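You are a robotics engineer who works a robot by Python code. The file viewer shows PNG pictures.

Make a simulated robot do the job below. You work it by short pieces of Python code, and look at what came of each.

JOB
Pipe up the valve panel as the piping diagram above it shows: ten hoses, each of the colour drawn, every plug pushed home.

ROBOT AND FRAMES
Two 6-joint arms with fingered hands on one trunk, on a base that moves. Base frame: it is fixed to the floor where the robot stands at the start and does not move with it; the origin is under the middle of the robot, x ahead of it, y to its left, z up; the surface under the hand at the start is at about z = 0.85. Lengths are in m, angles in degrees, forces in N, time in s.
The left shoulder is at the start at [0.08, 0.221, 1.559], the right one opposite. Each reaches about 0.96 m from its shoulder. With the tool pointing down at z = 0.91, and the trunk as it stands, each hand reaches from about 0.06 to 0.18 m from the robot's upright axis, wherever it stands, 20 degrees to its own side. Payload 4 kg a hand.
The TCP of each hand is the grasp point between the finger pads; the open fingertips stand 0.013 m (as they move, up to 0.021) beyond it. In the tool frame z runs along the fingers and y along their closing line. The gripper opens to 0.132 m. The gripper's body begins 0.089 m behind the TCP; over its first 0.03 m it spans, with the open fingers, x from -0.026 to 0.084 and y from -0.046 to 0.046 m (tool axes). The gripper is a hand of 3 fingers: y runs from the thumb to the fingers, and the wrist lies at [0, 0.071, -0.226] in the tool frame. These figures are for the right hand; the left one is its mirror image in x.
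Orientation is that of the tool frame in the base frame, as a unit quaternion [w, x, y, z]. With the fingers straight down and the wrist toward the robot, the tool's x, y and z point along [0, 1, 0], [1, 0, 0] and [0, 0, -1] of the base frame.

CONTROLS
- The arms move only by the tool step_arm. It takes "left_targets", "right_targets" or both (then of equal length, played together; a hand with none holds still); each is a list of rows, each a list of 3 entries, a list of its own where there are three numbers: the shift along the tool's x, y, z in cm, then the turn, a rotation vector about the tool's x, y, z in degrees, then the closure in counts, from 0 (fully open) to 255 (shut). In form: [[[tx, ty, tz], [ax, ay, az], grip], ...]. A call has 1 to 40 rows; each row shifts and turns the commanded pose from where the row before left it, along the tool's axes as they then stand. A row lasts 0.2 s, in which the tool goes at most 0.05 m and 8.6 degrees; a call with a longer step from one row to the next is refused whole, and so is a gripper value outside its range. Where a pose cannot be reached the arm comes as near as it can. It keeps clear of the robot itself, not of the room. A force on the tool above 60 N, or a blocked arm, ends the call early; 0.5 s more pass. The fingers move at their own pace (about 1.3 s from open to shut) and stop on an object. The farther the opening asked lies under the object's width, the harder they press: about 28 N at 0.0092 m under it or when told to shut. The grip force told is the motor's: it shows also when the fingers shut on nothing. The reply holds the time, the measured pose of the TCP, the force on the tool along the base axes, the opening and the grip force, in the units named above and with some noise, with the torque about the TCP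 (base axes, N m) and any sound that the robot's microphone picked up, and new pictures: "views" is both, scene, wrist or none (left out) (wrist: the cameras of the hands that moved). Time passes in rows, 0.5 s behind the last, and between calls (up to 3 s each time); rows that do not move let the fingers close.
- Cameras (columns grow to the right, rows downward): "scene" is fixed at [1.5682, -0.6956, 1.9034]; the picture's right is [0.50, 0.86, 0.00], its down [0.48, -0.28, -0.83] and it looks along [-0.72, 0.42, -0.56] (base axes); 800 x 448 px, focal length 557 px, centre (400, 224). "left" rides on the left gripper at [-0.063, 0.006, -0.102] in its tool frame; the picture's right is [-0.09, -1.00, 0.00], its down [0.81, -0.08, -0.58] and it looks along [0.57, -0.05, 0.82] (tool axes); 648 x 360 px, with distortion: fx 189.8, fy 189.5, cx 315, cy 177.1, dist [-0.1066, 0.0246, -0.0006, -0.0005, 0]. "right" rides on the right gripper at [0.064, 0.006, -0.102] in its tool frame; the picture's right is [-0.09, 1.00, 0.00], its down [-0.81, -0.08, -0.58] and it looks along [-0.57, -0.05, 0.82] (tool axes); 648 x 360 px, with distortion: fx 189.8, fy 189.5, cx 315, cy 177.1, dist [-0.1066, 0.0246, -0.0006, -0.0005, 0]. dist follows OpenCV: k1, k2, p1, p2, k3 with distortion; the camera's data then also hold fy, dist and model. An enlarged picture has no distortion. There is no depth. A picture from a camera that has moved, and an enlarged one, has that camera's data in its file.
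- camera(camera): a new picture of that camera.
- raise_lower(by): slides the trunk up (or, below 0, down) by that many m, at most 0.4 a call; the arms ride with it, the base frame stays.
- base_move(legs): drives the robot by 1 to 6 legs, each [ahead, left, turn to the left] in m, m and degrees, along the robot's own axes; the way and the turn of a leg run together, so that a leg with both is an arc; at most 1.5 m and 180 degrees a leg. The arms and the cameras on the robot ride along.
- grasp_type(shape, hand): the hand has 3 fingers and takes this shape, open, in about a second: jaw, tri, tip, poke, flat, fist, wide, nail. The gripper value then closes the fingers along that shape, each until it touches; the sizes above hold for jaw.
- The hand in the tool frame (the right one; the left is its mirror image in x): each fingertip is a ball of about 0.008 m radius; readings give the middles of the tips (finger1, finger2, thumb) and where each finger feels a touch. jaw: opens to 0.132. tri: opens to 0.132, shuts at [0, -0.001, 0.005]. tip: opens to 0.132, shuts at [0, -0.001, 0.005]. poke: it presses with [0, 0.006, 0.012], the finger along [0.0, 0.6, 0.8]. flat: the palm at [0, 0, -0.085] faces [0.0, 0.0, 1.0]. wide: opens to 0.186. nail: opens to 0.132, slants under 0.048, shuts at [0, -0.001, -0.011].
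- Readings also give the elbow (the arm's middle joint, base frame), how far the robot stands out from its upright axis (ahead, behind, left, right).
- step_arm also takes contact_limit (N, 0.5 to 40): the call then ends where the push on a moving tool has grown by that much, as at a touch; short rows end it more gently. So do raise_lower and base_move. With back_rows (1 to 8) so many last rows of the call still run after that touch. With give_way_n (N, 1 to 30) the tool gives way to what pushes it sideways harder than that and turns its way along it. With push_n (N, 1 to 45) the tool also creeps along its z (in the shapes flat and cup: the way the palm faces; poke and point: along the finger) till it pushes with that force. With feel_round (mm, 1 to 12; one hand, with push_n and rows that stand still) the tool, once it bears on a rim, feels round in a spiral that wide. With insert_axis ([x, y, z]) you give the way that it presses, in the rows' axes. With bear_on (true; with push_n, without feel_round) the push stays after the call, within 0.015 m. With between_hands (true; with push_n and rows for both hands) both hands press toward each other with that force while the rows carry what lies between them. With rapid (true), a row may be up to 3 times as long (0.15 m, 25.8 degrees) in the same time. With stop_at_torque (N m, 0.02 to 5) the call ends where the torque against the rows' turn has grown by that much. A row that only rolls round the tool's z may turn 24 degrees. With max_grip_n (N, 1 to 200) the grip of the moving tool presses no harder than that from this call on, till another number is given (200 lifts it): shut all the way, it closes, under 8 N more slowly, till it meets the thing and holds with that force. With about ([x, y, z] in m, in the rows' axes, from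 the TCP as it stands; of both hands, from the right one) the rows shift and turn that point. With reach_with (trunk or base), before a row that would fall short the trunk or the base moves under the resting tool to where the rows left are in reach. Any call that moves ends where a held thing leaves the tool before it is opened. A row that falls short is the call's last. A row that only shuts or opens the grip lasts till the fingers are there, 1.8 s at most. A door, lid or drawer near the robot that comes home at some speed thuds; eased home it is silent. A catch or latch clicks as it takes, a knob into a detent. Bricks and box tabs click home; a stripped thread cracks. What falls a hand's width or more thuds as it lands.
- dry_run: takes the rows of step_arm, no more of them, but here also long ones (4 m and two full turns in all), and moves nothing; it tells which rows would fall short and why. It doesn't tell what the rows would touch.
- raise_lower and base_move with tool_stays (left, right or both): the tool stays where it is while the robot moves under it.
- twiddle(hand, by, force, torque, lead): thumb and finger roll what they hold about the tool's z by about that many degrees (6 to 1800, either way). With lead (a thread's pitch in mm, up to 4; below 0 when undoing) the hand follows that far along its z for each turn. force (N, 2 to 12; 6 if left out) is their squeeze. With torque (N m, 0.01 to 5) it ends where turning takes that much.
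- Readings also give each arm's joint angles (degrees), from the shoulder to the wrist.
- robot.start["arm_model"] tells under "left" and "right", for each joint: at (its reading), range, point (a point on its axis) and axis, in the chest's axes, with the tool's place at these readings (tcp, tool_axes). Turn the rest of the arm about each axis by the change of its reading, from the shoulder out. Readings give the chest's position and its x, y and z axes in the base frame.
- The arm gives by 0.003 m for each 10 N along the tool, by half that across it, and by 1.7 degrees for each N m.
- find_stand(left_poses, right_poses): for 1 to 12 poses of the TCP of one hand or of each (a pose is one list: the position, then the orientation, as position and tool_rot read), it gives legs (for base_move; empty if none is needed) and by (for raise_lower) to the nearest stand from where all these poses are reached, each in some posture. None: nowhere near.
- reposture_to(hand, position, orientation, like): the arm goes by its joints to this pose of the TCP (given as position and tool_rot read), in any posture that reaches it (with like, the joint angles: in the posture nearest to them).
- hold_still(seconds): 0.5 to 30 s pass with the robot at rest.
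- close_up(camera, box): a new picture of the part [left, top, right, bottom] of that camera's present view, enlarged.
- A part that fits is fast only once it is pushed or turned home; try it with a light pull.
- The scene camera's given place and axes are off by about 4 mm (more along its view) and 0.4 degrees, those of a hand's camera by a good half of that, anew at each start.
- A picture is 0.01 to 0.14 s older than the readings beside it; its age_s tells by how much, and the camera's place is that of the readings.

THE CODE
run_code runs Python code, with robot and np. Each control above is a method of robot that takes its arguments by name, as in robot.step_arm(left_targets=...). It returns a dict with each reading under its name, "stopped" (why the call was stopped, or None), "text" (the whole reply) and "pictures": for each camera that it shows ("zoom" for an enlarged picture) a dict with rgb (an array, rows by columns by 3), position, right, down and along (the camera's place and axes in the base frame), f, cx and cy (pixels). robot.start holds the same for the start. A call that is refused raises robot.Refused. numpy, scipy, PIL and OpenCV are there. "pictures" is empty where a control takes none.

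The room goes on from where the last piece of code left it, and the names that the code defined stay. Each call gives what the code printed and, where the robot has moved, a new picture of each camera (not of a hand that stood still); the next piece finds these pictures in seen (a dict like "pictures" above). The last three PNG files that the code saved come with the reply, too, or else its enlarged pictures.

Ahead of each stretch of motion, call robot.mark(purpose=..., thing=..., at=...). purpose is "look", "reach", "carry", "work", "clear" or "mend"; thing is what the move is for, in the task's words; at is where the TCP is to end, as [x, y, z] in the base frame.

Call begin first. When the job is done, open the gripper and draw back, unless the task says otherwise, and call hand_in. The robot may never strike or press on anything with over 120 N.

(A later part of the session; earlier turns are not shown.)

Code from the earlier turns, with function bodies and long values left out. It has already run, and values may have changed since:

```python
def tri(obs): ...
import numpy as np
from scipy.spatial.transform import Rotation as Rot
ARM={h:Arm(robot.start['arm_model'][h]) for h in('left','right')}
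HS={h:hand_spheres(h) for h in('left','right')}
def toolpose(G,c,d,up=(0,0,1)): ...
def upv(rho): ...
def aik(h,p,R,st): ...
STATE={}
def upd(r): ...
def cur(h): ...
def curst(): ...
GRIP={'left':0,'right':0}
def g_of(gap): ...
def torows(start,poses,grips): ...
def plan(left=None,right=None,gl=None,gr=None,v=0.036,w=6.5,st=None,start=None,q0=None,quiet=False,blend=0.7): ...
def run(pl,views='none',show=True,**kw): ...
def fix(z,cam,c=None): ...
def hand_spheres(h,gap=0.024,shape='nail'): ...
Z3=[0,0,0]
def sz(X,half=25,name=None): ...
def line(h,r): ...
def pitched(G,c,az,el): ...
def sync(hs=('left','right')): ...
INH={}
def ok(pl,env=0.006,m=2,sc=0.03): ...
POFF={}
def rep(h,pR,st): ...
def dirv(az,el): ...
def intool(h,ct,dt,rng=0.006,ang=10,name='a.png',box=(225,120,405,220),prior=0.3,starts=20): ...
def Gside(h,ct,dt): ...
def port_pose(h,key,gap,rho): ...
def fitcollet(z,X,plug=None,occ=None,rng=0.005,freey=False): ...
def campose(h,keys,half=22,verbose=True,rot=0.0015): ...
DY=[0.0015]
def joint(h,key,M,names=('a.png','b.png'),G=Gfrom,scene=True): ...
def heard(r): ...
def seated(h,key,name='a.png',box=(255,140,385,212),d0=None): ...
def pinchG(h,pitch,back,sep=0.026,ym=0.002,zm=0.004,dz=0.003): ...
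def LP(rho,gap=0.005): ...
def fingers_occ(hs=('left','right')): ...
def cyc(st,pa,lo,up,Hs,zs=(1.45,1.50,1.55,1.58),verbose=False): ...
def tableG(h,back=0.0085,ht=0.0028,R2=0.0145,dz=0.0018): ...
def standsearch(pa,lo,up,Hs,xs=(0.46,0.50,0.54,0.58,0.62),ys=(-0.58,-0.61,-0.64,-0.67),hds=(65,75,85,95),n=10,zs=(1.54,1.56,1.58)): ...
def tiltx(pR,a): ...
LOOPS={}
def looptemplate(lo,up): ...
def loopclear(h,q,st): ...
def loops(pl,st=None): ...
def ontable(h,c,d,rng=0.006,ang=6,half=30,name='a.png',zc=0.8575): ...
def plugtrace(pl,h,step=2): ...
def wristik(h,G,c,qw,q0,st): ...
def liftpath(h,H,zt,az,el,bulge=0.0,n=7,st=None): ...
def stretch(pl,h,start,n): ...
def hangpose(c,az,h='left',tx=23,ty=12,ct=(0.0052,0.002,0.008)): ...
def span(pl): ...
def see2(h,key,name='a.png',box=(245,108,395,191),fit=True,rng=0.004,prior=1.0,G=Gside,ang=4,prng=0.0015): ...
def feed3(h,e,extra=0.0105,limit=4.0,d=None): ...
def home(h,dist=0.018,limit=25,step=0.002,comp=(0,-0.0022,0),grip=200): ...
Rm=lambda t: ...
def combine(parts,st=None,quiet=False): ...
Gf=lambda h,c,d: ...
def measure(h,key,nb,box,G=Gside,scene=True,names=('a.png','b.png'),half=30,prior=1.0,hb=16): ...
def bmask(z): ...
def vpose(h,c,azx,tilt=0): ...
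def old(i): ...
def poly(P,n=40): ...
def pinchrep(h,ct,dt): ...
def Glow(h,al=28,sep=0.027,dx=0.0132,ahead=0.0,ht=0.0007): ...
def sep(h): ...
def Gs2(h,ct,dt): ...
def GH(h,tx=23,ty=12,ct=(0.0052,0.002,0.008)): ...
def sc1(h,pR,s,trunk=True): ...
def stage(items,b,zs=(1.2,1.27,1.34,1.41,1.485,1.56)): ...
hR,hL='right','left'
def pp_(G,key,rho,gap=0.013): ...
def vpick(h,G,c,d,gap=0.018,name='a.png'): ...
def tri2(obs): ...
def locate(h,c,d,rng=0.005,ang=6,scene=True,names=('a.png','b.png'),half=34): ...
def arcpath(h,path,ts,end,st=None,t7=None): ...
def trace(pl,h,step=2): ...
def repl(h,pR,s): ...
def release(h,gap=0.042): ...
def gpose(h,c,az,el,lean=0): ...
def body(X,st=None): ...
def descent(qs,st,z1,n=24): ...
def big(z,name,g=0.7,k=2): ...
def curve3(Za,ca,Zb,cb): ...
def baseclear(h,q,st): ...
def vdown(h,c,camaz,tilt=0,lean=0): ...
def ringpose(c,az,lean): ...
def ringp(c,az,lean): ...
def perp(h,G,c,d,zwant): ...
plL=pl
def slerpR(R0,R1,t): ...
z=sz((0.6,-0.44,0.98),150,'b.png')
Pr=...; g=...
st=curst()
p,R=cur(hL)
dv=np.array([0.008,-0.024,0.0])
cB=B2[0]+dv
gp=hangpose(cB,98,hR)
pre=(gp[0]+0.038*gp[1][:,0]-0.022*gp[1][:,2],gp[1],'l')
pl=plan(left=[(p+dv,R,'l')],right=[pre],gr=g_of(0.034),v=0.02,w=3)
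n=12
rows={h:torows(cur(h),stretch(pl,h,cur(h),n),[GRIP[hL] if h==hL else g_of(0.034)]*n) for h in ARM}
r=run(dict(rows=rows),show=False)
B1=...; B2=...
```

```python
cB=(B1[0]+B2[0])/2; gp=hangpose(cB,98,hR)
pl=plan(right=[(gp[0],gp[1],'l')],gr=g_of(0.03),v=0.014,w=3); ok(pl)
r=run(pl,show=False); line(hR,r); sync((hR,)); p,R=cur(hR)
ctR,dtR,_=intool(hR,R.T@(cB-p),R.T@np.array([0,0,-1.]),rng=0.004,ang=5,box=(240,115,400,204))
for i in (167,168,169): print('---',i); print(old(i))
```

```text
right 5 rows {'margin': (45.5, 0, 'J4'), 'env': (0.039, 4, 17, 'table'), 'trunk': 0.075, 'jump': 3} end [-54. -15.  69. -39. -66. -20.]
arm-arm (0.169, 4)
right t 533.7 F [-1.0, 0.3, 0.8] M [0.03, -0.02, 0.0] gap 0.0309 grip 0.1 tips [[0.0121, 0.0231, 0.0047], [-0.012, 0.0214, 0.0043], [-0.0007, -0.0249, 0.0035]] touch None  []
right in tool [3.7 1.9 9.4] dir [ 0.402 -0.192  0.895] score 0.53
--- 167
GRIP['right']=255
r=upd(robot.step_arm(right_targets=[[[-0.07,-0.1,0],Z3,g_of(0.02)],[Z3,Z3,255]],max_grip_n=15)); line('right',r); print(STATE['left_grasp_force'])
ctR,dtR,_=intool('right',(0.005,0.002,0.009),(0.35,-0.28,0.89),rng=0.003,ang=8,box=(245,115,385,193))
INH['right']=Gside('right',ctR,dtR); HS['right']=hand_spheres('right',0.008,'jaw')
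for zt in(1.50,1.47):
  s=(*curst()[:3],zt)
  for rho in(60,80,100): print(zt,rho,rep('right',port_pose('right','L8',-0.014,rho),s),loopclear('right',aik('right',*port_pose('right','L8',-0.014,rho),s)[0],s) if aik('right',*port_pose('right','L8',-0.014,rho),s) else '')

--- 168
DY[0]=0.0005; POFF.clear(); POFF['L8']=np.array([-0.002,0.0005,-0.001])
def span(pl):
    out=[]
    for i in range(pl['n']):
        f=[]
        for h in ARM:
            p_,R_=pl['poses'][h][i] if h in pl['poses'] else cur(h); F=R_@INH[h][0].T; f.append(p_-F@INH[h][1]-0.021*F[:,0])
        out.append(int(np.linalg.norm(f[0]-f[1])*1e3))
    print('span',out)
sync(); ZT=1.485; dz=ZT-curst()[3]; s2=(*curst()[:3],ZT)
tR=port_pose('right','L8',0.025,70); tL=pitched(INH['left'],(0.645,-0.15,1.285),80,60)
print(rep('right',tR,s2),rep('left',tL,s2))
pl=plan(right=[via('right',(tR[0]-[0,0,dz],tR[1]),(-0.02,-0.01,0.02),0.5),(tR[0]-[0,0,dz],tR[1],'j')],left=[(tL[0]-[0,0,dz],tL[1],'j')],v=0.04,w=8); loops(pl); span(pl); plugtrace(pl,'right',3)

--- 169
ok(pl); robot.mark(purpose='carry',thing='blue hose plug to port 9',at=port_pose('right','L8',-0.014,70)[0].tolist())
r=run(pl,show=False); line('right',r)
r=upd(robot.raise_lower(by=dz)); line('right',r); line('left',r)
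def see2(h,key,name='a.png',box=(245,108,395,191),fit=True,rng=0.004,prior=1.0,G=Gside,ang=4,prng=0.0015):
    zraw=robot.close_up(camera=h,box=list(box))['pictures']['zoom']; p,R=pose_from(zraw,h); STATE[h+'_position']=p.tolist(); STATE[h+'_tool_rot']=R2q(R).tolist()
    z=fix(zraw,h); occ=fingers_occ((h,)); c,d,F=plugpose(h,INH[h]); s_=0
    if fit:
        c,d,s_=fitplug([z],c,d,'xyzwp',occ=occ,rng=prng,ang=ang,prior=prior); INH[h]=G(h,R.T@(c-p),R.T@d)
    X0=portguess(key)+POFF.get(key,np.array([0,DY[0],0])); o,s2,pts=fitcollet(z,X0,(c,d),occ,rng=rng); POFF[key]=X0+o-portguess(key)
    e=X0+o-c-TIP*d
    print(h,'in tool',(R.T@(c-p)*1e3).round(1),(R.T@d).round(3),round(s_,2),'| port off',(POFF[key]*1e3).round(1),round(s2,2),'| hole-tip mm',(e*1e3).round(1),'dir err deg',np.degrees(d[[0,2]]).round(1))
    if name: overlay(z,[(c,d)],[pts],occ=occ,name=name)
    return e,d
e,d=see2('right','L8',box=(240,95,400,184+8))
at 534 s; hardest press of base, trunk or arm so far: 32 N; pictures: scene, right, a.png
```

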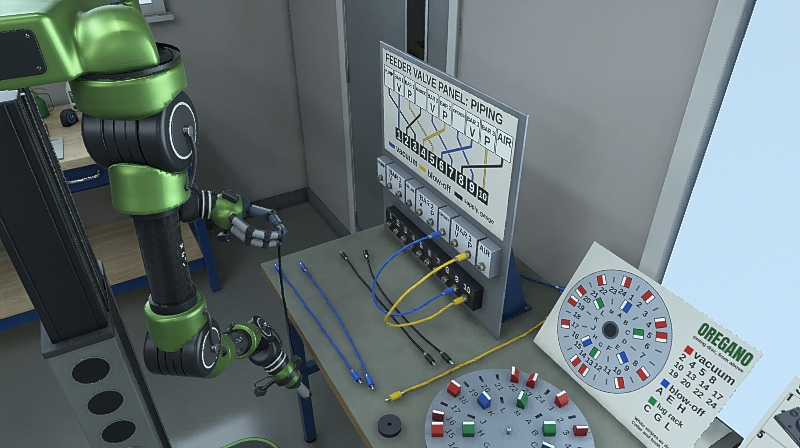

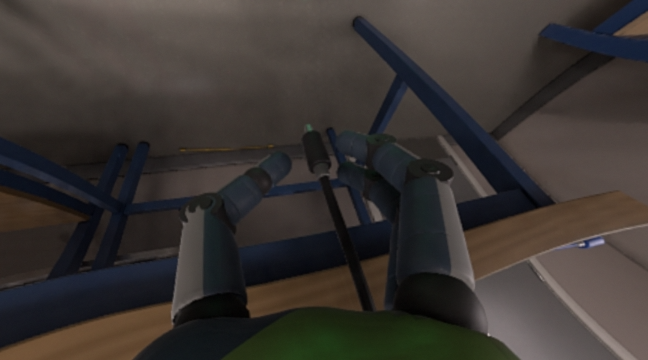

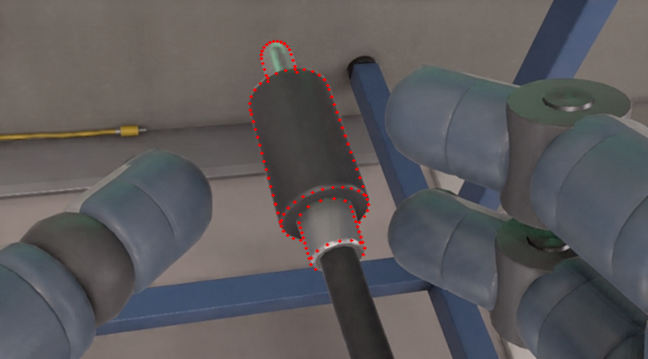

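```python
GRIP[hR]=255
r=upd(robot.step_arm(right_targets=[[[-0.09,-0.03,0.08],Z3,g_of(0.02)],[Z3,Z3,255]],max_grip_n=15)); line(hR,r); print(STATE['left_grasp_force'])
ctR,dtR,_=intool(hR,(0.005,0.002,0.009),(0.35,-0.28,0.89),rng=0.003,ang=8,box=(245,115,385,193))
INH[hR]=Gside(hR,ctR,dtR); HS[hR]=hand_spheres(hR,0.008,'jaw'); sync()
print(POFF, DY)
for zt in(1.575,1.52,1.485):
  s=(*curst()[:3],zt)
  for rho in(50,60,70,80): 
    a=aik(hR,*port_pose(hR,'L7',-0.014,rho),s)
    print(zt,rho,rep(hR,port_pose(hR,'L7',-0.014,rho),s),loopclear(hR,a[0],s) if a else '')
```

```text
right t 535.8 F [0.5, -0.4, -0.2] M [0.0, 0.0, 0.01] gap 0.0062 grip 15.0 tips [[0.0114, 0.0136, 0.0061], [-0.0124, 0.0006, 0.0015], [-0.0007, -0.0094, 0.0014]] touch [[0.0086, 0.0093, 0.0041], [-0.0062, 0.0019, -0.0018], [0.002, -0.0026, 0.0027]]  []
6.8
right in tool [3.8 3.4 7.4] dir [ 0.236 -0.315  0.919] score 0.51
{'L8': array([ 0.0013,  0.0005, -0.0005]), 'U6': array([ 0.001 , -0.0007,  0.0007])} [0.0003]
1.575 50 none 
1.575 60 none 
1.575 70 none 
1.575 80 none 
1.52 50 [-27, 20, 36, -111, -20, 165] m7/J5 env 0.017 L7 tr 0.16 (0.017, 'L8', 0, 3)
1.52 60 [-27, 23, 29, -113, -26, 159] m12/J5 env 0.015 table tr 0.18 (0.016, 'L8', 0, 3)
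1.52 70 none 
1.52 80 none 
1.485 50 [-27, 14, 52, -83, -19, 135] m37/J5 env 0.017 L7 tr 0.13 (0.017, 'L8', 0, 3)
1.485 60 [-27, 16, 48, -87, -23, 131] m41/J5 env 0.015 table tr 0.14 (0.016, 'L8', 0, 3)
1.485 70 [-27, 17, 44, -92, -28, 127] m41/J2 env 0.007 table tr 0.15 (0.016, 'L8', 0, 3)
1.485 80 [-27, 19, 39, -96, -32, 124] m37/J2 env 0.001 table tr 0.16 (0.015, 'L8', 25, 20)
at 536 s; hardest press of base, trunk or arm so far: 32 N; pictures: scene, right, a.png
```

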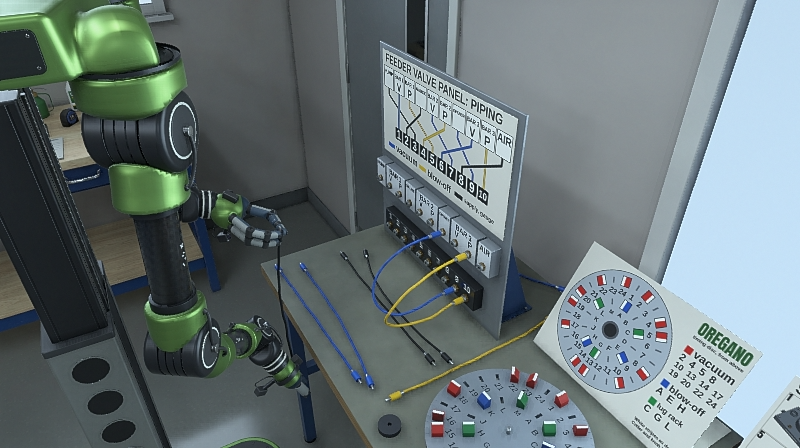

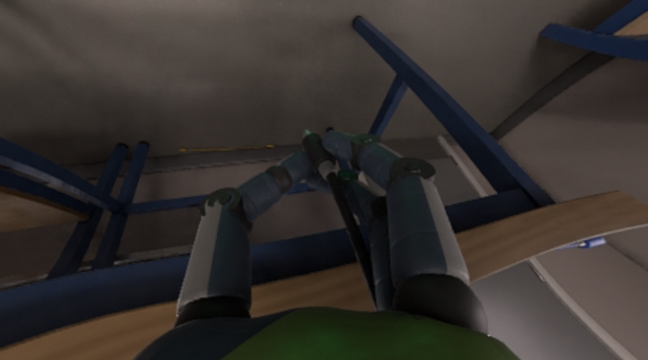

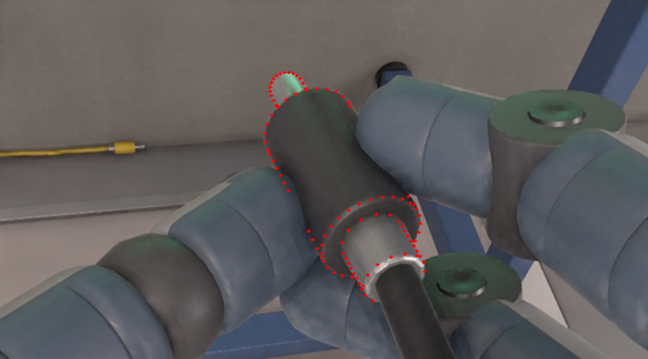

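```python
print(np.round(LOOPS['L8'][::max(1,len(LOOPS['L8'])//9)],3).tolist())
st=curst(); ZT=1.49; dz=ZT-st[3]; s2=(*st[:3],ZT); rho=58; POFF['L7']=np.array([0.001,0.0005,-0.0005])
mid=toolpose(INH[hR],(0.575,-0.29,0.94-dz),(0,1,0),upv(rho)); print(rep(hR,mid,st))
pth=[(0.60,-0.44,0.80),(0.595,-0.435,0.875),(0.587,-0.41,0.95),(0.58,-0.355,1.005),(0.575,-0.29,0.94-dz)]
W=arcpath(hR,pth,(0.08,0.25,0.5,0.78,1),mid,t7=(0.15,0.4,0.65,0.87,1))
for c,az,el in(((0.64,-0.33,1.27-dz),60,65),((0.66,-0.30,1.27-dz),60,60),((0.66,-0.30,1.25-dz),70,55)): print(c,rep(hL,pitched(INH[hL],c,az,el),st))
tL=pitched(INH[hL],(0.65,-0.31,1.26-dz),60,62)
pl=plan(right=W,left=[(*tL[:2],'j')],v=0.03,w=8,blend=1.2); loops(pl); span(pl); trace(pl,hR,3); trace(pl,hL,6)
```

```text
[[0.665, -0.005, 0.934], [0.665, -0.04, 0.934], [0.659, -0.099, 0.918], [0.647, -0.157, 0.905], [0.633, -0.206, 0.925], [0.623, -0.201, 0.975], [0.61, -0.152, 1.025], [0.6, -0.094, 1.06], [0.595, -0.04, 1.074], [0.595, -0.005, 1.074]]
[-64, -13, 82, -73, -57, 135] m37/J5 env 0.106 table tr 0.07
(0.64, -0.33, np.float64(1.3536000000000001)) [-72, 4, 140, -75, -104, -67] m7/J2 env 0.351 table tr 0.03
(0.66, -0.3, np.float64(1.3536000000000001)) [-67, 11, 134, -70, -106, -73] m9/J4 env 0.338 panel tr 0.05
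(0.66, -0.3, np.float64(1.3336000000000001)) [-68, 15, 127, -77, -115, -70] m0/J4 env 0.342 panel tr 0.06
left 21 rows {'margin': (7.7, 0, 'J2'), 'env': (0.349, 20, 15, 'panel'), 'trunk': 0.034, 'jump': 2} end [ -68.    6.  136.  -71. -104.  -69.]
right 21 rows {'margin': (25.1, 10, 'J0'), 'env': (0.037, 0, 2, 'table'), 'trunk': 0.042, 'jump': 11} end [-64. -13.  82. -73. -57. 135.]
arm-arm (0.103, 20)
left loops (0.317, 'L8', 14, 30) row 7 [324, 322, 321, 320, 319, 318, 318, 317, 318, 318, 319, 320, 322, 324, 326, 328, 331, 334, 337, 340, 341]
right loops (0.095, 'L8', 14, 25) row 20 [227, 239, 243, 234, 226, 219, 213, 208, 202, 198, 194, 188, 180, 172, 163, 154, 141, 126, 109, 98, 95]
span [443, 430, 414, 399, 386, 373, 361, 350, 341, 332, 324, 318, 313, 310, 307, 304, 303, 304, 306, 308, 309]
0 [ 0.601 -0.432  0.751] d [ 0.07  0.19 -0.98] hose side [-0.11  0.91  0.41] [-55, -16, 70, -39, -65, -18]
3 [ 0.599 -0.439  0.811] d [-0.12  0.4  -0.91] hose side [0.15 0.79 0.59] [-64, -26, 83, -42, -64, 8]
6 [ 0.595 -0.434  0.871] d [-0.31  0.58 -0.75] hose side [0.47 0.63 0.61] [-75, -32, 89, -47, -62, 39]
9 [ 0.589 -0.419  0.923] d [-0.41  0.72 -0.56] hose side [0.76 0.46 0.46] [-81, -34, 92, -53, -61, 67]
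12 [ 0.585 -0.395  0.965] d [-0.4   0.84 -0.36] hose side [0.95 0.26 0.19] [-81, -31, 92, -59, -60, 90]
15 [ 0.581 -0.362  0.997] d [-0.29  0.94 -0.18] hose side [ 0.99  0.03 -0.12] [-76, -26, 90, -65, -58, 110]
18 [ 0.577 -0.31   1.018] d [-0.09  1.   -0.04] hose side [ 0.89 -0.17 -0.42] [-67, -17, 85, -71, -57, 128]
20 [ 0.575 -0.29   1.024] d [-0.01  1.    0.  ] hose side [ 0.83 -0.23 -0.52] [-64, -13, 82, -73, -57, 135]
0 [ 0.616 -0.427  1.235] d [0.24 0.2  0.95] hose side [0.21 0.23 0.95] [-85, -30, 139, -72, -85, -32]
6 [ 0.634 -0.389  1.263] d [0.25 0.25 0.94] hose side [0.22 0.28 0.94] [-80, -19, 139, -71, -91, -44]
12 [ 0.646 -0.351  1.298] d [0.25 0.32 0.92] hose side [0.22 0.34 0.91] [-74, -7, 138, -71, -97, -56]
18 [ 0.65  -0.315  1.336] d [0.24 0.39 0.89] hose side [0.2  0.42 0.89] [-69, 5, 136, -71, -103, -67]
20 [ 0.65  -0.31   1.344] d [0.23 0.41 0.88] hose side [0.2  0.43 0.88] [-68, 6, 136, -71, -104, -69]
at 536 s; hardest press of base, trunk or arm so far: 32 N; pictures: none, as the robot has not moved
```

```python
pl1=pl; ok(pl1)
start={h:(pl1['end'][h][0]+[0,0,dz],pl1['end'][h][1]) for h in ARM}
for c,az,el in(((0.65,-0.2,1.26),60,62),((0.66,-0.2,1.27),55,70),((0.65,-0.22,1.26),50,72),((0.65,-0.22,1.26),50,80)): print(c,az,el,rep(hL,pitched(INH[hL],c,az,el),s2))
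tR=port_pose(hR,'L7',0.024,rho); tL2=pitched(INH[hL],(0.65,-0.21,1.265),52,72)
w1=toolpose(INH[hR],(0.585,-0.19,0.938),(0,1,0),upv(rho)); w2=toolpose(INH[hR],(0.61,-0.10,0.935),(0,1,0),upv(rho))
pl2=plan(right=[(*w1,'l'),(*w2,'l'),(*tR,'l')],left=[(*tL2[:2],'l')],st=s2,start=start,q0=pl1['q'],v=0.028,w=6,blend=1.2); loops(pl2,s2); span(pl2)
```

```text
(0.65, -0.2, 1.26) 60 62 [-52, 13, 127, -59, -94, -71] m19/J2 env 0.239 panel tr 0.08
(0.66, -0.2, 1.27) 55 70 [-51, 9, 129, -57, -84, -65] m18/J2 env 0.237 panel tr 0.07
(0.65, -0.22, 1.26) 50 72 [-50, 2, 133, -53, -78, -65] m13/J2 env 0.255 panel tr 0.05
(0.65, -0.22, 1.26) 50 80 [-51, -2, 132, -57, -69, -54] m15/J2 env 0.255 panel tr 0.05
left 11 rows {'margin': (10.8, 0, 'J2'), 'env': (0.246, 10, 15, 'panel'), 'trunk': 0.038, 'jump': 3} end [-50.   4. 132. -54. -79. -65.]
right 11 rows {'margin': (38.0, 0, 'J5'), 'env': (0.016, 10, 21, 'table'), 'trunk': 0.05, 'jump': 5} end [-29.   9.  56. -82. -25. 128.]
arm-arm (0.105, 0)
left loops (0.223, 'L8', 14, 35) row 10 [268, 264, 259, 253, 248, 243, 238, 233, 228, 224, 223]
right loops (0.01, 'L8', 4, 22) row 6 [83, 64, 41, 22, 16, 13, 10, 12, 19, 15, 13]
span [309, 310, 312, 314, 317, 321, 325, 330, 335, 340, 341]
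at 536 s; hardest press of base, trunk or arm so far: 32 N; pictures: none, as the robot has not moved
```

```python
robot.mark(purpose='carry',thing='black hose plug to port 8',at=port_pose(hR,'L7',-0.014,rho)[0].tolist())
r=run(pl1,show=False); line(hR,r); line(hL,r)
r=upd(robot.raise_lower(by=ZT-curst()[3])); line(hR,r); sync()
w1=toolpose(INH[hR],(0.578,-0.19,0.938),(0,1,0),upv(rho)); w2=toolpose(INH[hR],(0.603,-0.10,0.935),(0,1,0),upv(rho))
pl2=plan(right=[(*w1,'l'),(*w2,'l'),(*tR,'l')],left=[(*tL2[:2],'l')],v=0.028,w=6,blend=1.2); loops(pl2); ok(pl2)
r=run(pl2,show=False); line(hR,r); line(hL,r); sync()
e,e2=measure(hR,'L7',['L6','L5'],(240,95,400,192))
```

```text
right t 541.3 F [0.6, 0.6, -0.3] M [-0.01, 0.0, 0.02] gap 0.0059 grip 15.1 tips [[0.0114, 0.0136, 0.0061], [-0.0124, 0.0006, 0.0015], [-0.0007, -0.0094, 0.0014]] touch [[0.0091, 0.0093, 0.005], None, [0.001, -0.0025, 0.003]]  []
left t 541.3 F [-0.2, -0.1, -0.6] M [-0.02, -0.02, 0.01] gap 0.0114 grip 7.3 tips [[-0.0116, 0.0134, 0.0056], [0.0119, 0.0127, 0.0053], [-0.0005, -0.0138, 0.0034]] touch [[-0.011, 0.0051, 0.0057], [0.0097, 0.0088, 0.0042], [-0.0005, -0.0072, 0.0037]]  []
right t 542.8 F [-0.2, 0.7, -0.4] M [-0.02, -0.01, -0.02] gap 0.0059 grip 14.9 tips [[0.0114, 0.0136, 0.0061], [-0.0124, 0.0006, 0.0015], [-0.0007, -0.0094, 0.0014]] touch [[0.0088, 0.0092, 0.005], None, [0.0009, -0.004, 0.0031]]  []
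left 11 rows {'margin': (10.8, 0, 'J2'), 'env': (0.246, 10, 15, 'panel'), 'trunk': 0.038, 'jump': 3} end [-50.   4. 132. -54. -79. -65.]
right 11 rows {'margin': (38.0, 0, 'J5'), 'env': (0.016, 10, 21, 'table'), 'trunk': 0.049, 'jump': 5} end [-29.   9.  57. -82. -25. 128.]
arm-arm (0.105, 0)
left loops (0.223, 'L8', 14, 35) row 10 [268, 264, 258, 253, 248, 243, 238, 233, 228, 224, 223]
right loops (0.013, 'L8', 0, 7) row 10 [83, 65, 43, 26, 23, 20, 17, 17, 23, 16, 13]
right t 545.6 F [0.1, 0.5, -0.8] M [-0.01, 0.03, -0.02] gap 0.0059 grip 14.6 tips [[0.0114, 0.0136, 0.0061], [-0.0124, 0.0006, 0.0015], [-0.0007, -0.0094, 0.0014]] touch [[0.0095, 0.0094, 0.0054], None, [0.0005, -0.003, 0.0034]]  []
left t 545.6 F [0.2, -0.3, -0.5] M [0.03, -0.01, -0.02] gap 0.0115 grip 6.9 tips [[-0.0116, 0.0134, 0.0056], [0.0119, 0.0127, 0.0053], [-0.0005, -0.0138, 0.0034]] touch [[-0.0109, 0.0059, 0.0054], [0.0105, 0.0079, 0.0034], [-0.0003, -0.0069, 0.0042]]  []
[('L7', [-0.0, 1.6], np.float64(0.82)), ('L6', [0.0, 1.4], np.float64(0.83)), ('L5', [0.3, 1.3], np.float64(0.59))]
right panel shift mm [0.3 0.6 1.4] rot mrad [ 0.  -0.3 -0. ] sd [0.3 0.7 0.3] rms 0.32
hand : in tool [4.3 3.4 6.2] [ 0.227 -0.294  0.928] 0.51 port [0.6 0.6 1.5] 0.75 hole-tip [ 0.5 25.4  3.3] dir [0.8 0.8]
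joint: in tool [4.4 3.7 6.8] [ 0.214 -0.298  0.93 ] 0.46 scene port 0.71 hole-tip [-0.1 24.9  3.1] dir [1.4 0.2]
at 546 s; hardest press of base, trunk or arm so far: 32 N; pictures: scene, right, left, b.png, a.png
```

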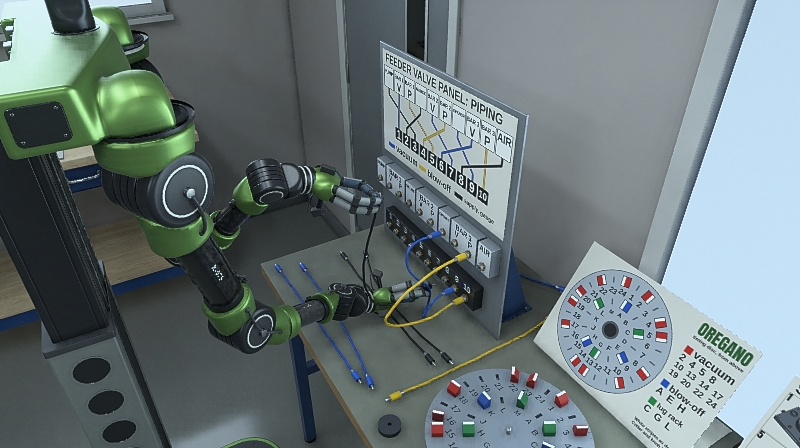

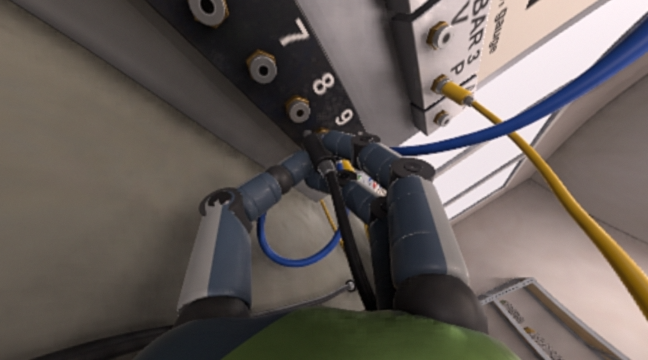

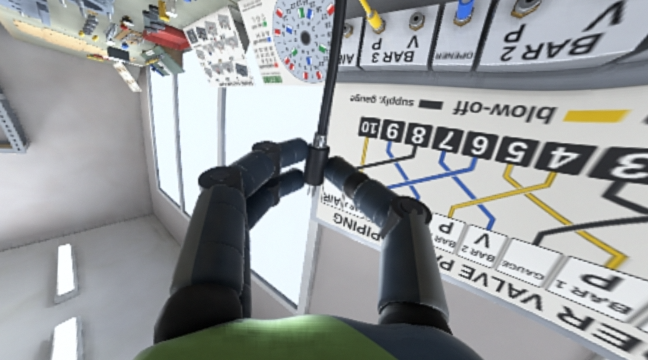

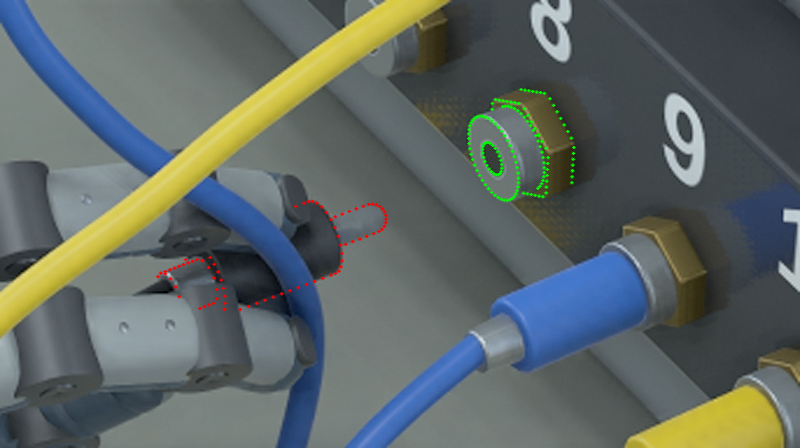

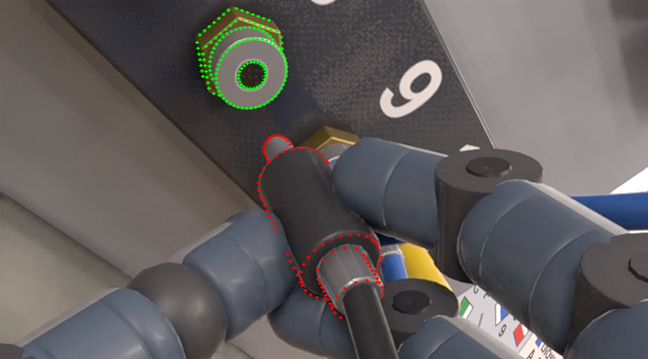

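```python
z=sz((0.63,-0.12,0.97),48,'b.png')
Pr=robot.camera(camera=hR)['pictures'][hR]; big(Pr,'c.png',1.8)
Pl=robot.camera(camera=hL)['pictures'][hL]
```

```text
at 546 s; hardest press of base, trunk or arm so far: 32 N; pictures: b.png, c.png
```

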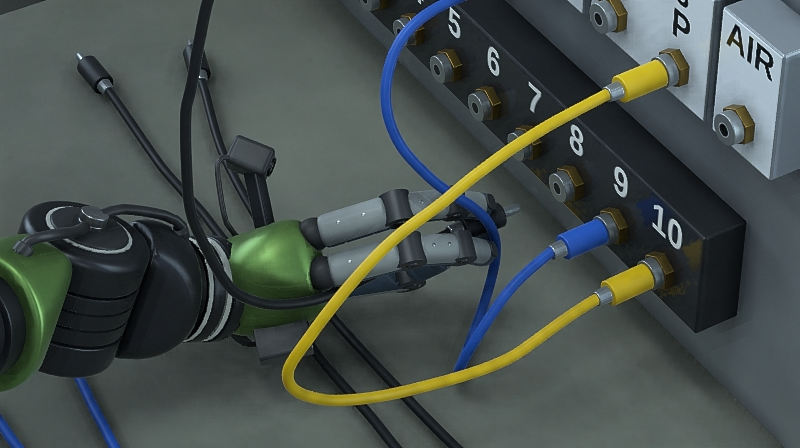

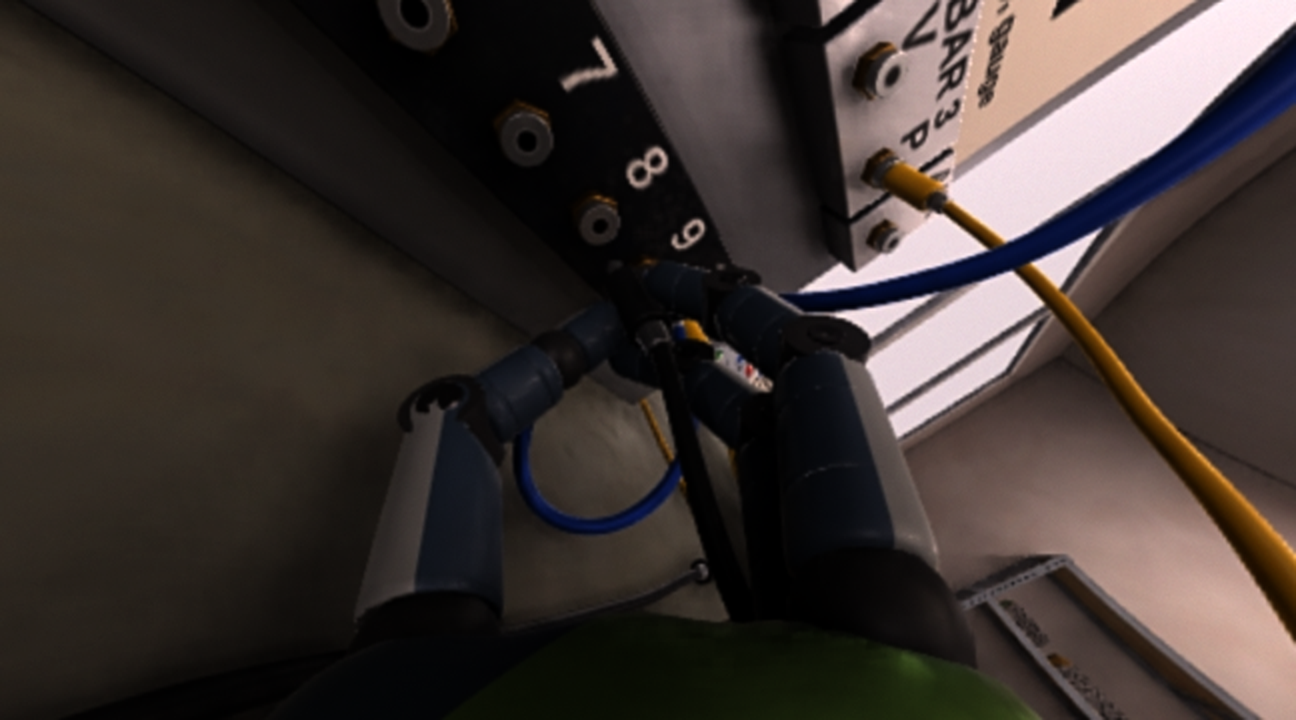

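```python
robot.mark(purpose='work',thing='black hose plug into port 8',at=port_pose(hR,'L7',-0.014,rho)[0].tolist())
r,sin=feed3(hR,(e+e2)/2)
g_,d,c=seated(hR,'L7',box=(245,108,395,191)); z=sz((0.63,-0.06,0.95),26,'b.png')
```

```text
right t 548.5 F [-0.8, 1.0, -1.4] M [0.0, 0.01, 0.0] gap 0.0059 grip 15.1 tips [[0.0114, 0.0136, 0.0061], [-0.0124, 0.0006, 0.0015], [-0.0007, -0.0094, 0.0014]] touch [[0.0085, 0.0086, 0.006], None, [0.0016, -0.0026, 0.003]] stopped in row 12 (right hand): the force on the tool changed by as mu []
moved [ 0.4 30.9  2.1] stem in about 5.7 rows 12
port [0.8 0.  0.1] 0.81 | gap mm 8.3 tilt deg x,z [ 2.6 -0.3] mouth [0.  0.3] score 0.62 in tool [4.8 3.8 6.2]
at 549 s; hardest press of base, trunk or arm so far: 32 N; pictures: scene, right, a.png, b.png
```

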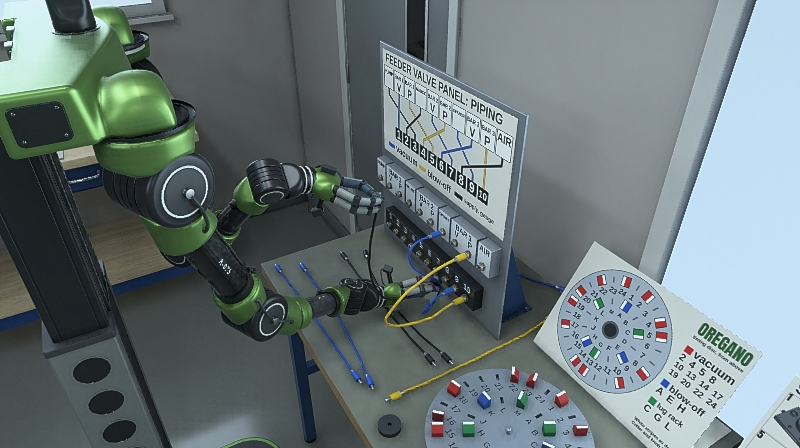

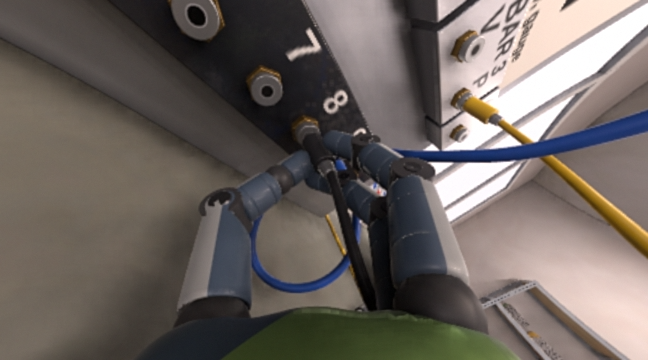

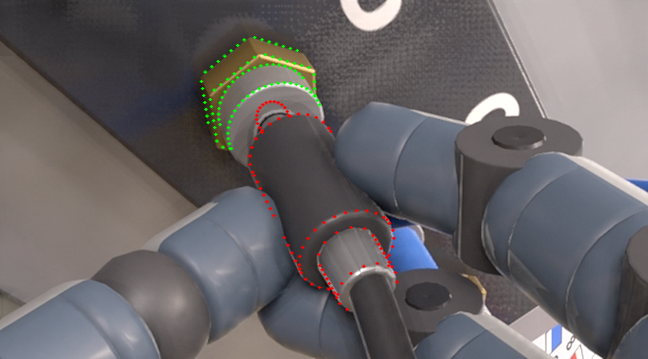

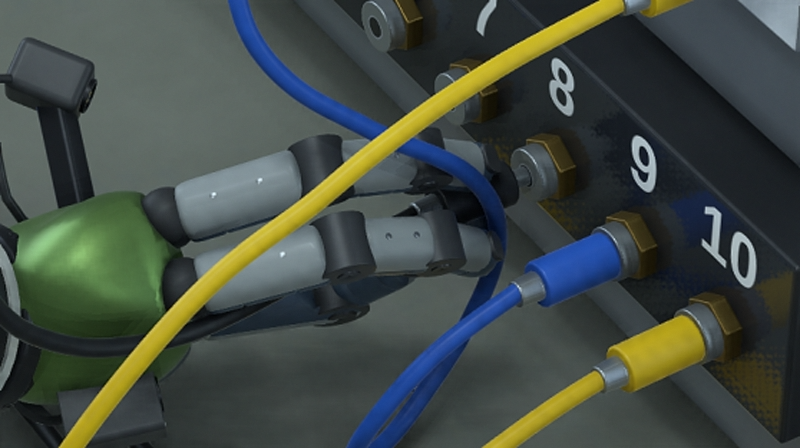

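```python
r=home(hR,comp=(0,-0.0015,0))
g_,d,c=seated(hR,'L7',box=(245,108,395,191)); z=sz((0.63,-0.04,0.95),20,'b.png')
```

```text
right t 550.9 F [0.1, -14.2, -0.9] M [0.17, 0.01, 0.01] gap 0.0056 grip 28.0 tips [[0.0118, 0.0154, 0.0058], [-0.0122, -0.0014, 0.0002], [0.0006, -0.0063, 0.0001]] touch [[0.01, 0.0111, 0.0043], None, [0.0003, -0.0025, 0.0014]]  ['heard: snap']
moved [-0.2 10.4 -0.6] ['heard: snap']
port [1.3 0.  0.7] 0.76 | gap mm -2.5 tilt deg x,z [-9.8  1. ] mouth [-0.   0.1] score 0.54 in tool [2.6 5.6 8. ]
at 551 s; hardest press of base, trunk or arm so far: 32 N; pictures: scene, right, a.png, b.png
```

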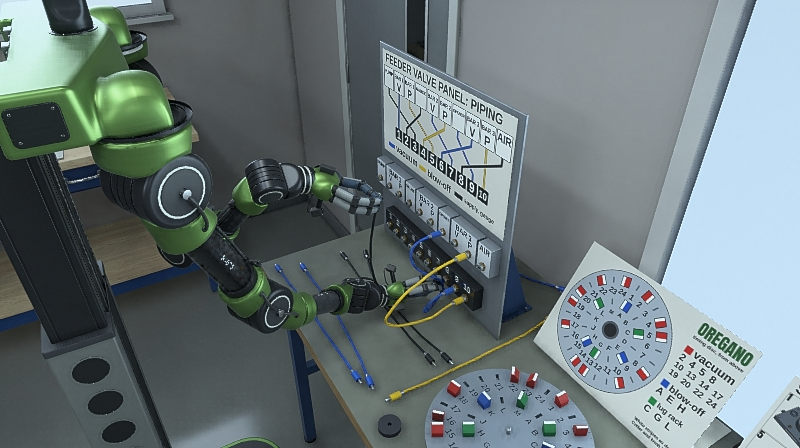

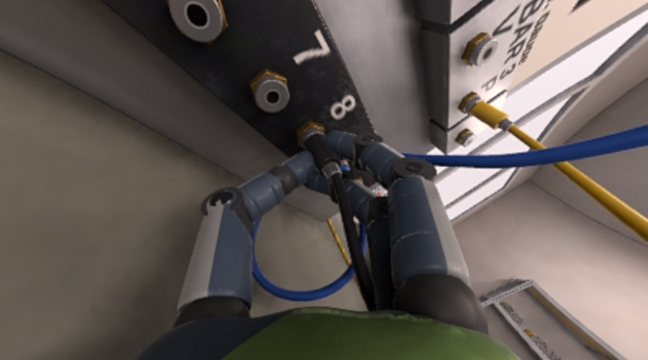

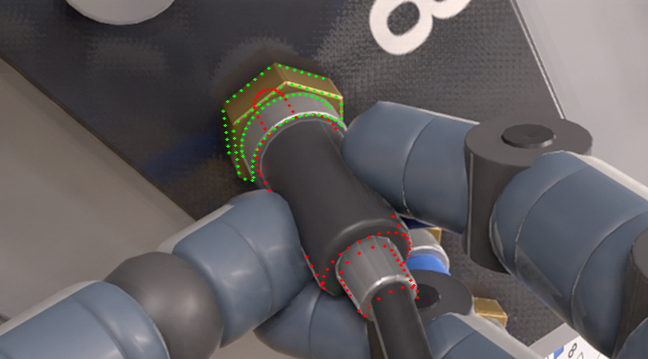

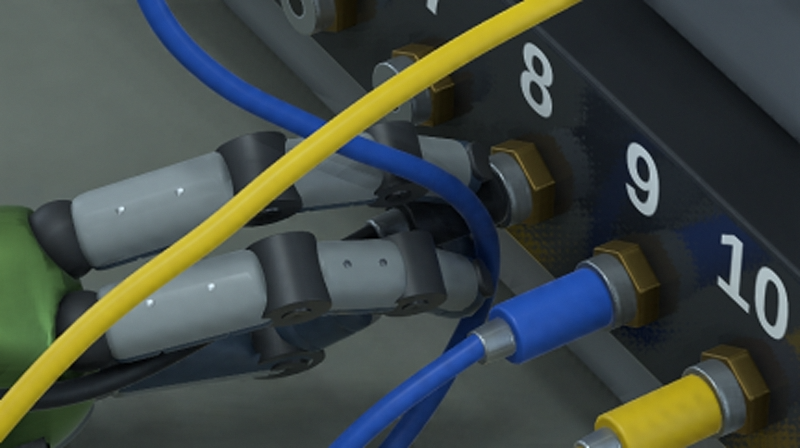

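```python
st=curst(); HS[hL]=hand_spheres(hL,0.03,'jaw'); HS[hR]=hand_spheres(hR,0.04,'jaw')
p,R=cur(hL); ctL,dtL,_=intool(hL,(0.0001,-0.0002,0.0052),(1,0.05,-0.05),rng=0.003,ang=8,box=(250,120,390,198),name=None)
for zt in (1.49,1.575):
  s=(*st[:3],zt); print('trunk',zt)
  for x in(0.64,0.68):
    for az,el in((265,-35),):
        for zw in((1,0,0),(1,0,-0.5),(1,0,-1),(0.5,0.2,-1),(0,0.3,-1)):
            pR=perp(hL,INH[hL],(x,-0.445,0.82),dirv(az,el),zw); print('  L',x,zw,rep(hL,pR,s))
    for el in(-55,-70):
        gp=toolpose(GH(hR),(x,-0.435,0.79),dirv(272,el),(0,-1,0.6)); print('  R',x,el,rep(hR,gp,s))
  for rho_ in(-30,-50,-70): print('  U9',rho_,rep(hR,pp_(GH(hR),'U9',rho_),s))
```

```text
left in tool [-0.7 -0.5  6.8] dir [ 0.992  0.077 -0.096] score 0.71
trunk 1.49
  L 0.64 (1, 0, 0) none
  L 0.64 (1, 0, -0.5) [-23, -7, 52, 108, -91, 10] m23/J4 env 0.006 table tr 0.05
  L 0.64 (1, 0, -1) [-33, -18, 74, 109, -65, 18] m47/J1 env 0.033 table tr 0.07
  L 0.64 (0.5, 0.2, -1) [-55, -24, 90, 100, -23, 36] m42/J1 env 0.042 table tr 0.09
  L 0.64 (0, 0.3, -1) [-75, -16, 94, -29, -31, 170] m1/J5 env 0.052 table tr 0.06
  R 0.64 -55 [-29, -11, 92, -21, -105, -68] m10/J4 env 0.007 table tr 0.05
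  R 0.64 -70 [-35, -19, 100, -25, -95, -56] m20/J4 env 0.024 table tr 0.07
  L 0.68 (1, 0, 0) none
  L 0.68 (1, 0, -0.5) [-32, -4, 49, 115, -85, 7] m29/J4 env 0.006 table tr 0.05
  L 0.68 (1, 0, -1) [-42, -15, 72, 115, -57, 16] m48/J3 env 0.033 table tr 0.07
  L 0.68 (0.5, 0.2, -1) [-61, -19, 87, 100, -17, 38] m46/J0 env 0.042 table tr 0.08
  L 0.68 (0, 0.3, -1) [-77, -11, 89, -31, -33, 172] m0/J5 env 0.052 table tr 0.05
  R 0.68 -55 [-22, -13, 94, -24, -102, -74] m13/J4 env 0.008 table tr 0.04
  R 0.68 -70 [-26, -22, 102, -27, -91, -63] m24/J4 env 0.024 table tr 0.07
  U9 -30 [8, 4, 96, 76, -47, 54] m50/J2 env 0.024 U8 tr 0.11
  U9 -50 [11, 4, 92, 96, -47, 54] m55/J2 env 0.026 U9 tr 0.11
  U9 -70 [12, 5, 86, 116, -47, 53] m48/J3 env 0.026 U9 tr 0.12
trunk 1.575
  L 0.64 (1, 0, 0) none
  L 0.64 (1, 0, -0.5) none
  L 0.64 (1, 0, -1) [-33, -4, 40, 116, -72, -2] m37/J2 env 0.033 table tr 0.05
  L 0.64 (0.5, 0.2, -1) [-55, -15, 67, 128, -29, 4] m35/J3 env 0.042 table tr 0.08
  L 0.64 (0, 0.3, -1) [-75, -10, 73, -50, -19, -167] m4/J5 env 0.052 table tr 0.06
  R 0.64 -55 [-29, -5, 72, -20, -90, -62] m24/J4 env 0.007 table tr 0.05
  R 0.64 -70 [-35, -14, 81, -25, -82, -50] m32/J4 env 0.024 table tr 0.06
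  L 0.68 (1, 0, 0) none
  L 0.68 (1, 0, -0.5) none
  L 0.68 (1, 0, -1) [-42, 0, 35, 125, -68, -5] m32/J2 env 0.033 table tr 0.06
  L 0.68 (0.5, 0.2, -1) [-60, -11, 63, 137, -25, -1] m27/J3 env 0.042 table tr 0.07
  L 0.68 (0, 0.3, -1) [-77, -4, 67, -51, -21, -165] m7/J5 env 0.052 table tr 0.05
  R 0.68 -55 [-21, -8, 74, -23, -88, -68] m26/J4 env 0.007 table tr 0.05
  R 0.68 -70 [-26, -17, 83, -28, -78, -56] m36/J4 env 0.024 table tr 0.05
  U9 -30 [8, 5, 81, 89, -45, 34] m65/J2 env 0.024 U8 tr 0.12
  U9 -50 [11, 6, 75, 109, -50, 34] m55/J3 env 0.026 U9 tr 0.13
  U9 -70 [12, 8, 67, 126, -55, 36] m37/J3 env 0.026 U9 tr 0.14
at 551 s; hardest press of base, trunk or arm so far: 32 N; pictures: 1169_zoom.png
```

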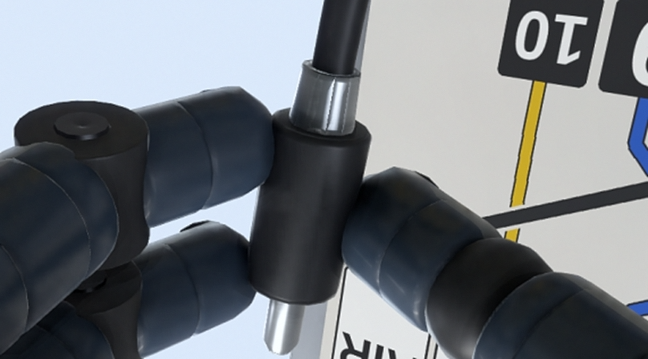

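```python
robot.mark(purpose='clear',thing='black hose plug in port 8',at=[0.79,-0.46,0.9])
r=release(hR,0.038); p,R=cur(hR); xs=R[:,0]; print(xs,R[:,1],R[:,2])
pl=plan(right=[(p+0.012*xs+[0,-0.008,0],R,'l'),(p+0.032*xs+[-0.006,-0.035,0],R,'l')],v=0.008); print(pl['rep'])
r=run(pl,show=False,contact_limit=6); line(hR,r); sync()
z=sz((0.62,-0.09,0.97),40,'b.png')
```

```text
right t 552.1 F [-0.9, 0.7, -1.2] M [-0.01, -0.04, -0.03] gap 0.0454 grip 0.0 tips [[0.0118, 0.032, 0.0047], [-0.0125, 0.0364, 0.0047], [0.0001, -0.0275, 0.0042]] touch None  []
[-0.8235  0.2367  0.5156] [ 0.436  -0.3174  0.8421] [0.363  0.9183 0.1582]
right 8 rows {'margin': (37.6, 0, 'J5'), 'env': (0.019, 0, 21, 'table'), 'trunk': 0.114, 'jump': 2} end [-32.  13.  55. -78. -28. 125.]
arm-arm (0.101, 0)
{'right': {'margin': (37.6, 0, 'J5'), 'env': (0.019, 0, 21, 'table'), 'trunk': 0.114, 'jump': 2}}
right t 555.5 F [0.4, 1.1, -0.2] M [0.0, 0.01, -0.01] gap 0.0388 grip 0.0 tips [[0.0121, 0.0265, 0.0059], [-0.0119, 0.0269, 0.0057], [0.0001, -0.0275, 0.0042]] touch None  []
at 555 s; hardest press of base, trunk or arm so far: 32 N; pictures: scene, right, b.png
```

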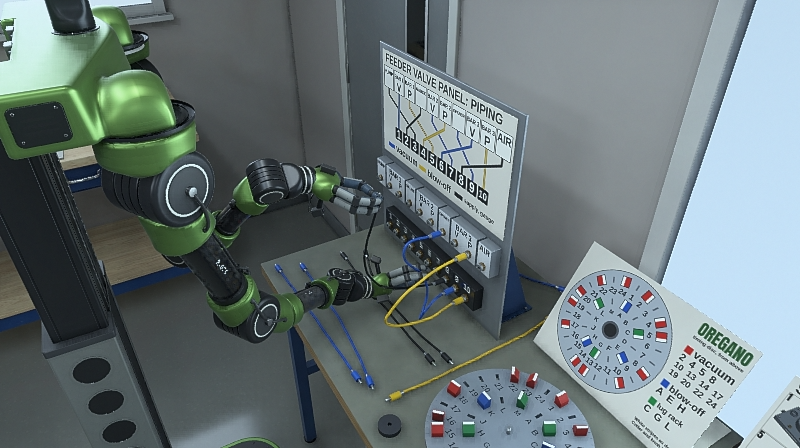

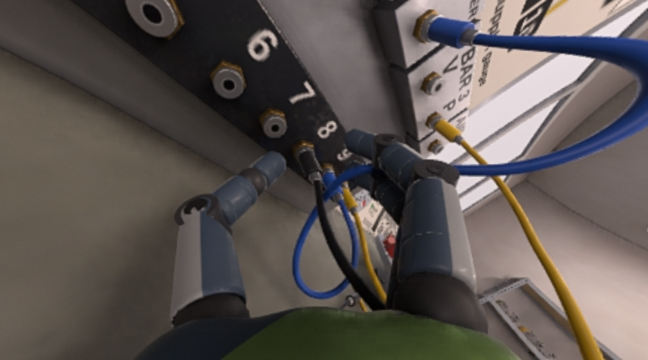

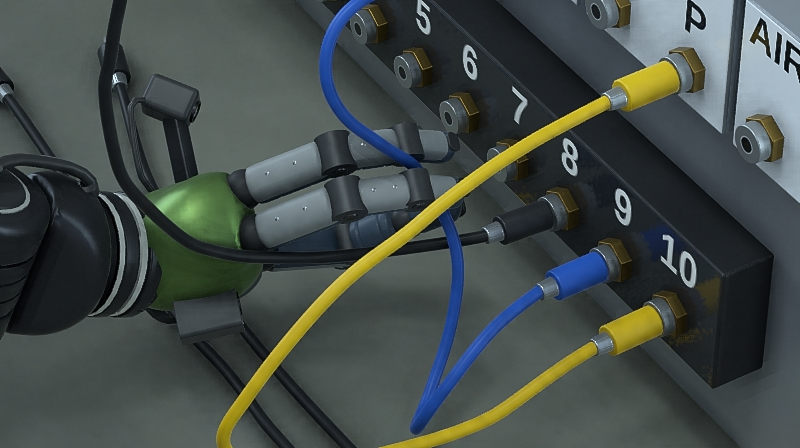

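```python
p,R=cur(hR); print(p)
pl=plan(right=[(p+[-0.002,-0.10,0.004],R,'l')],v=0.02); print(pl['rep'])
r=run(pl,show=False,contact_limit=5); line(hR,r); sync()
z=sz((0.62,-0.14,0.97),44,'b.png')
```

```text
[ 0.5872 -0.0492  0.9455]
right 8 rows {'margin': (47.1, 0, 'J5'), 'env': (0.034, 0, 17, 'table'), 'trunk': 0.053, 'jump': 3} end [-41.  -1.  73. -72. -37. 122.]
arm-arm (0.115, 0)
{'right': {'margin': (47.1, 0, 'J5'), 'env': (0.034, 0, 17, 'table'), 'trunk': 0.053, 'jump': 3}}
right t 560.0 F [1.1, 2.5, 0.7] M [-0.1, -0.04, 0.04] gap 0.0374 grip 0.0 tips [[0.0121, 0.0265, 0.0059], [-0.012, 0.0256, 0.0053], [0.0001, -0.0275, 0.0042]] touch None  []
at 560 s; hardest press of base, trunk or arm so far: 32 N; pictures: scene, right, b.png
```

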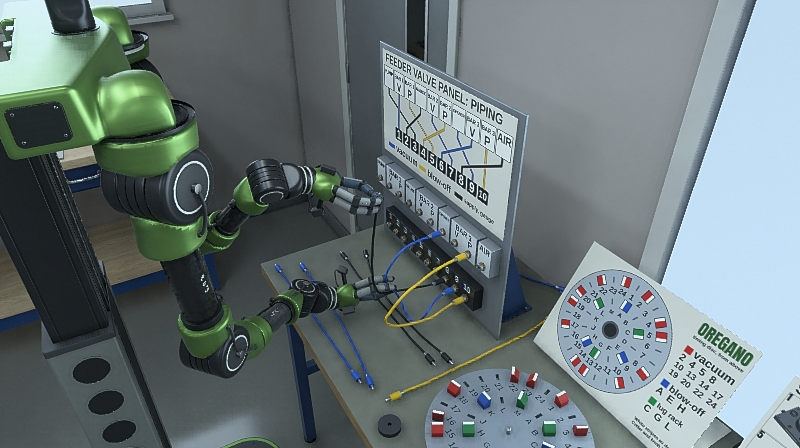

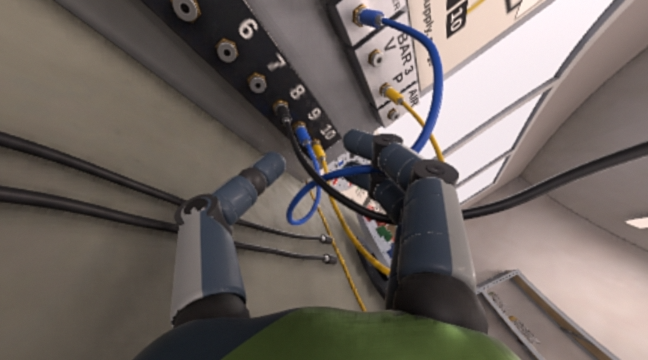

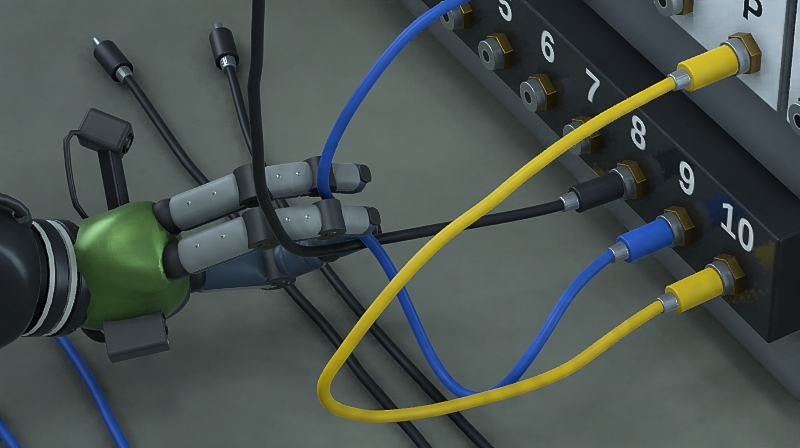

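```python
p,R=cur(hR); HS[hR]=hand_spheres(hR,0.075,'jaw')
R2=Rot.from_rotvec(R[:,0]*np.radians(-12)).as_matrix()@R; print(R2[:,2])
pl=plan(right=[(p+[-0.012,-0.022,0.035],R2,'l')],gr=g_of(0.075),v=0.012,w=3); print(pl['rep'])
r=run(pl,show=False,contact_limit=4); line(hR,r); sync()
z=sz((0.62,-0.14,0.99),44,'b.png')
```

```text
[0.4457 0.8341 0.3251]
right 7 rows {'margin': (36.7, 6, 'J5'), 'env': (0.023, 0, 17, 'table'), 'trunk': 0.053, 'jump': 3} end [-47.   1.  69. -86. -50. 135.]
arm-arm (0.139, 6)
{'right': {'margin': (36.7, 6, 'J5'), 'env': (0.023, 0, 17, 'table'), 'trunk': 0.053, 'jump': 3}}
right t 562.5 F [-0.1, 1.6, -0.9] M [-0.06, -0.02, 0.0] gap 0.0732 grip 0.1 tips [[0.0127, 0.0437, 0.0054], [-0.0118, 0.0438, 0.0061], [-0.0004, -0.0461, 0.0036]] touch None  []
at 563 s; hardest press of base, trunk or arm so far: 32 N; pictures: scene, right, b.png
```

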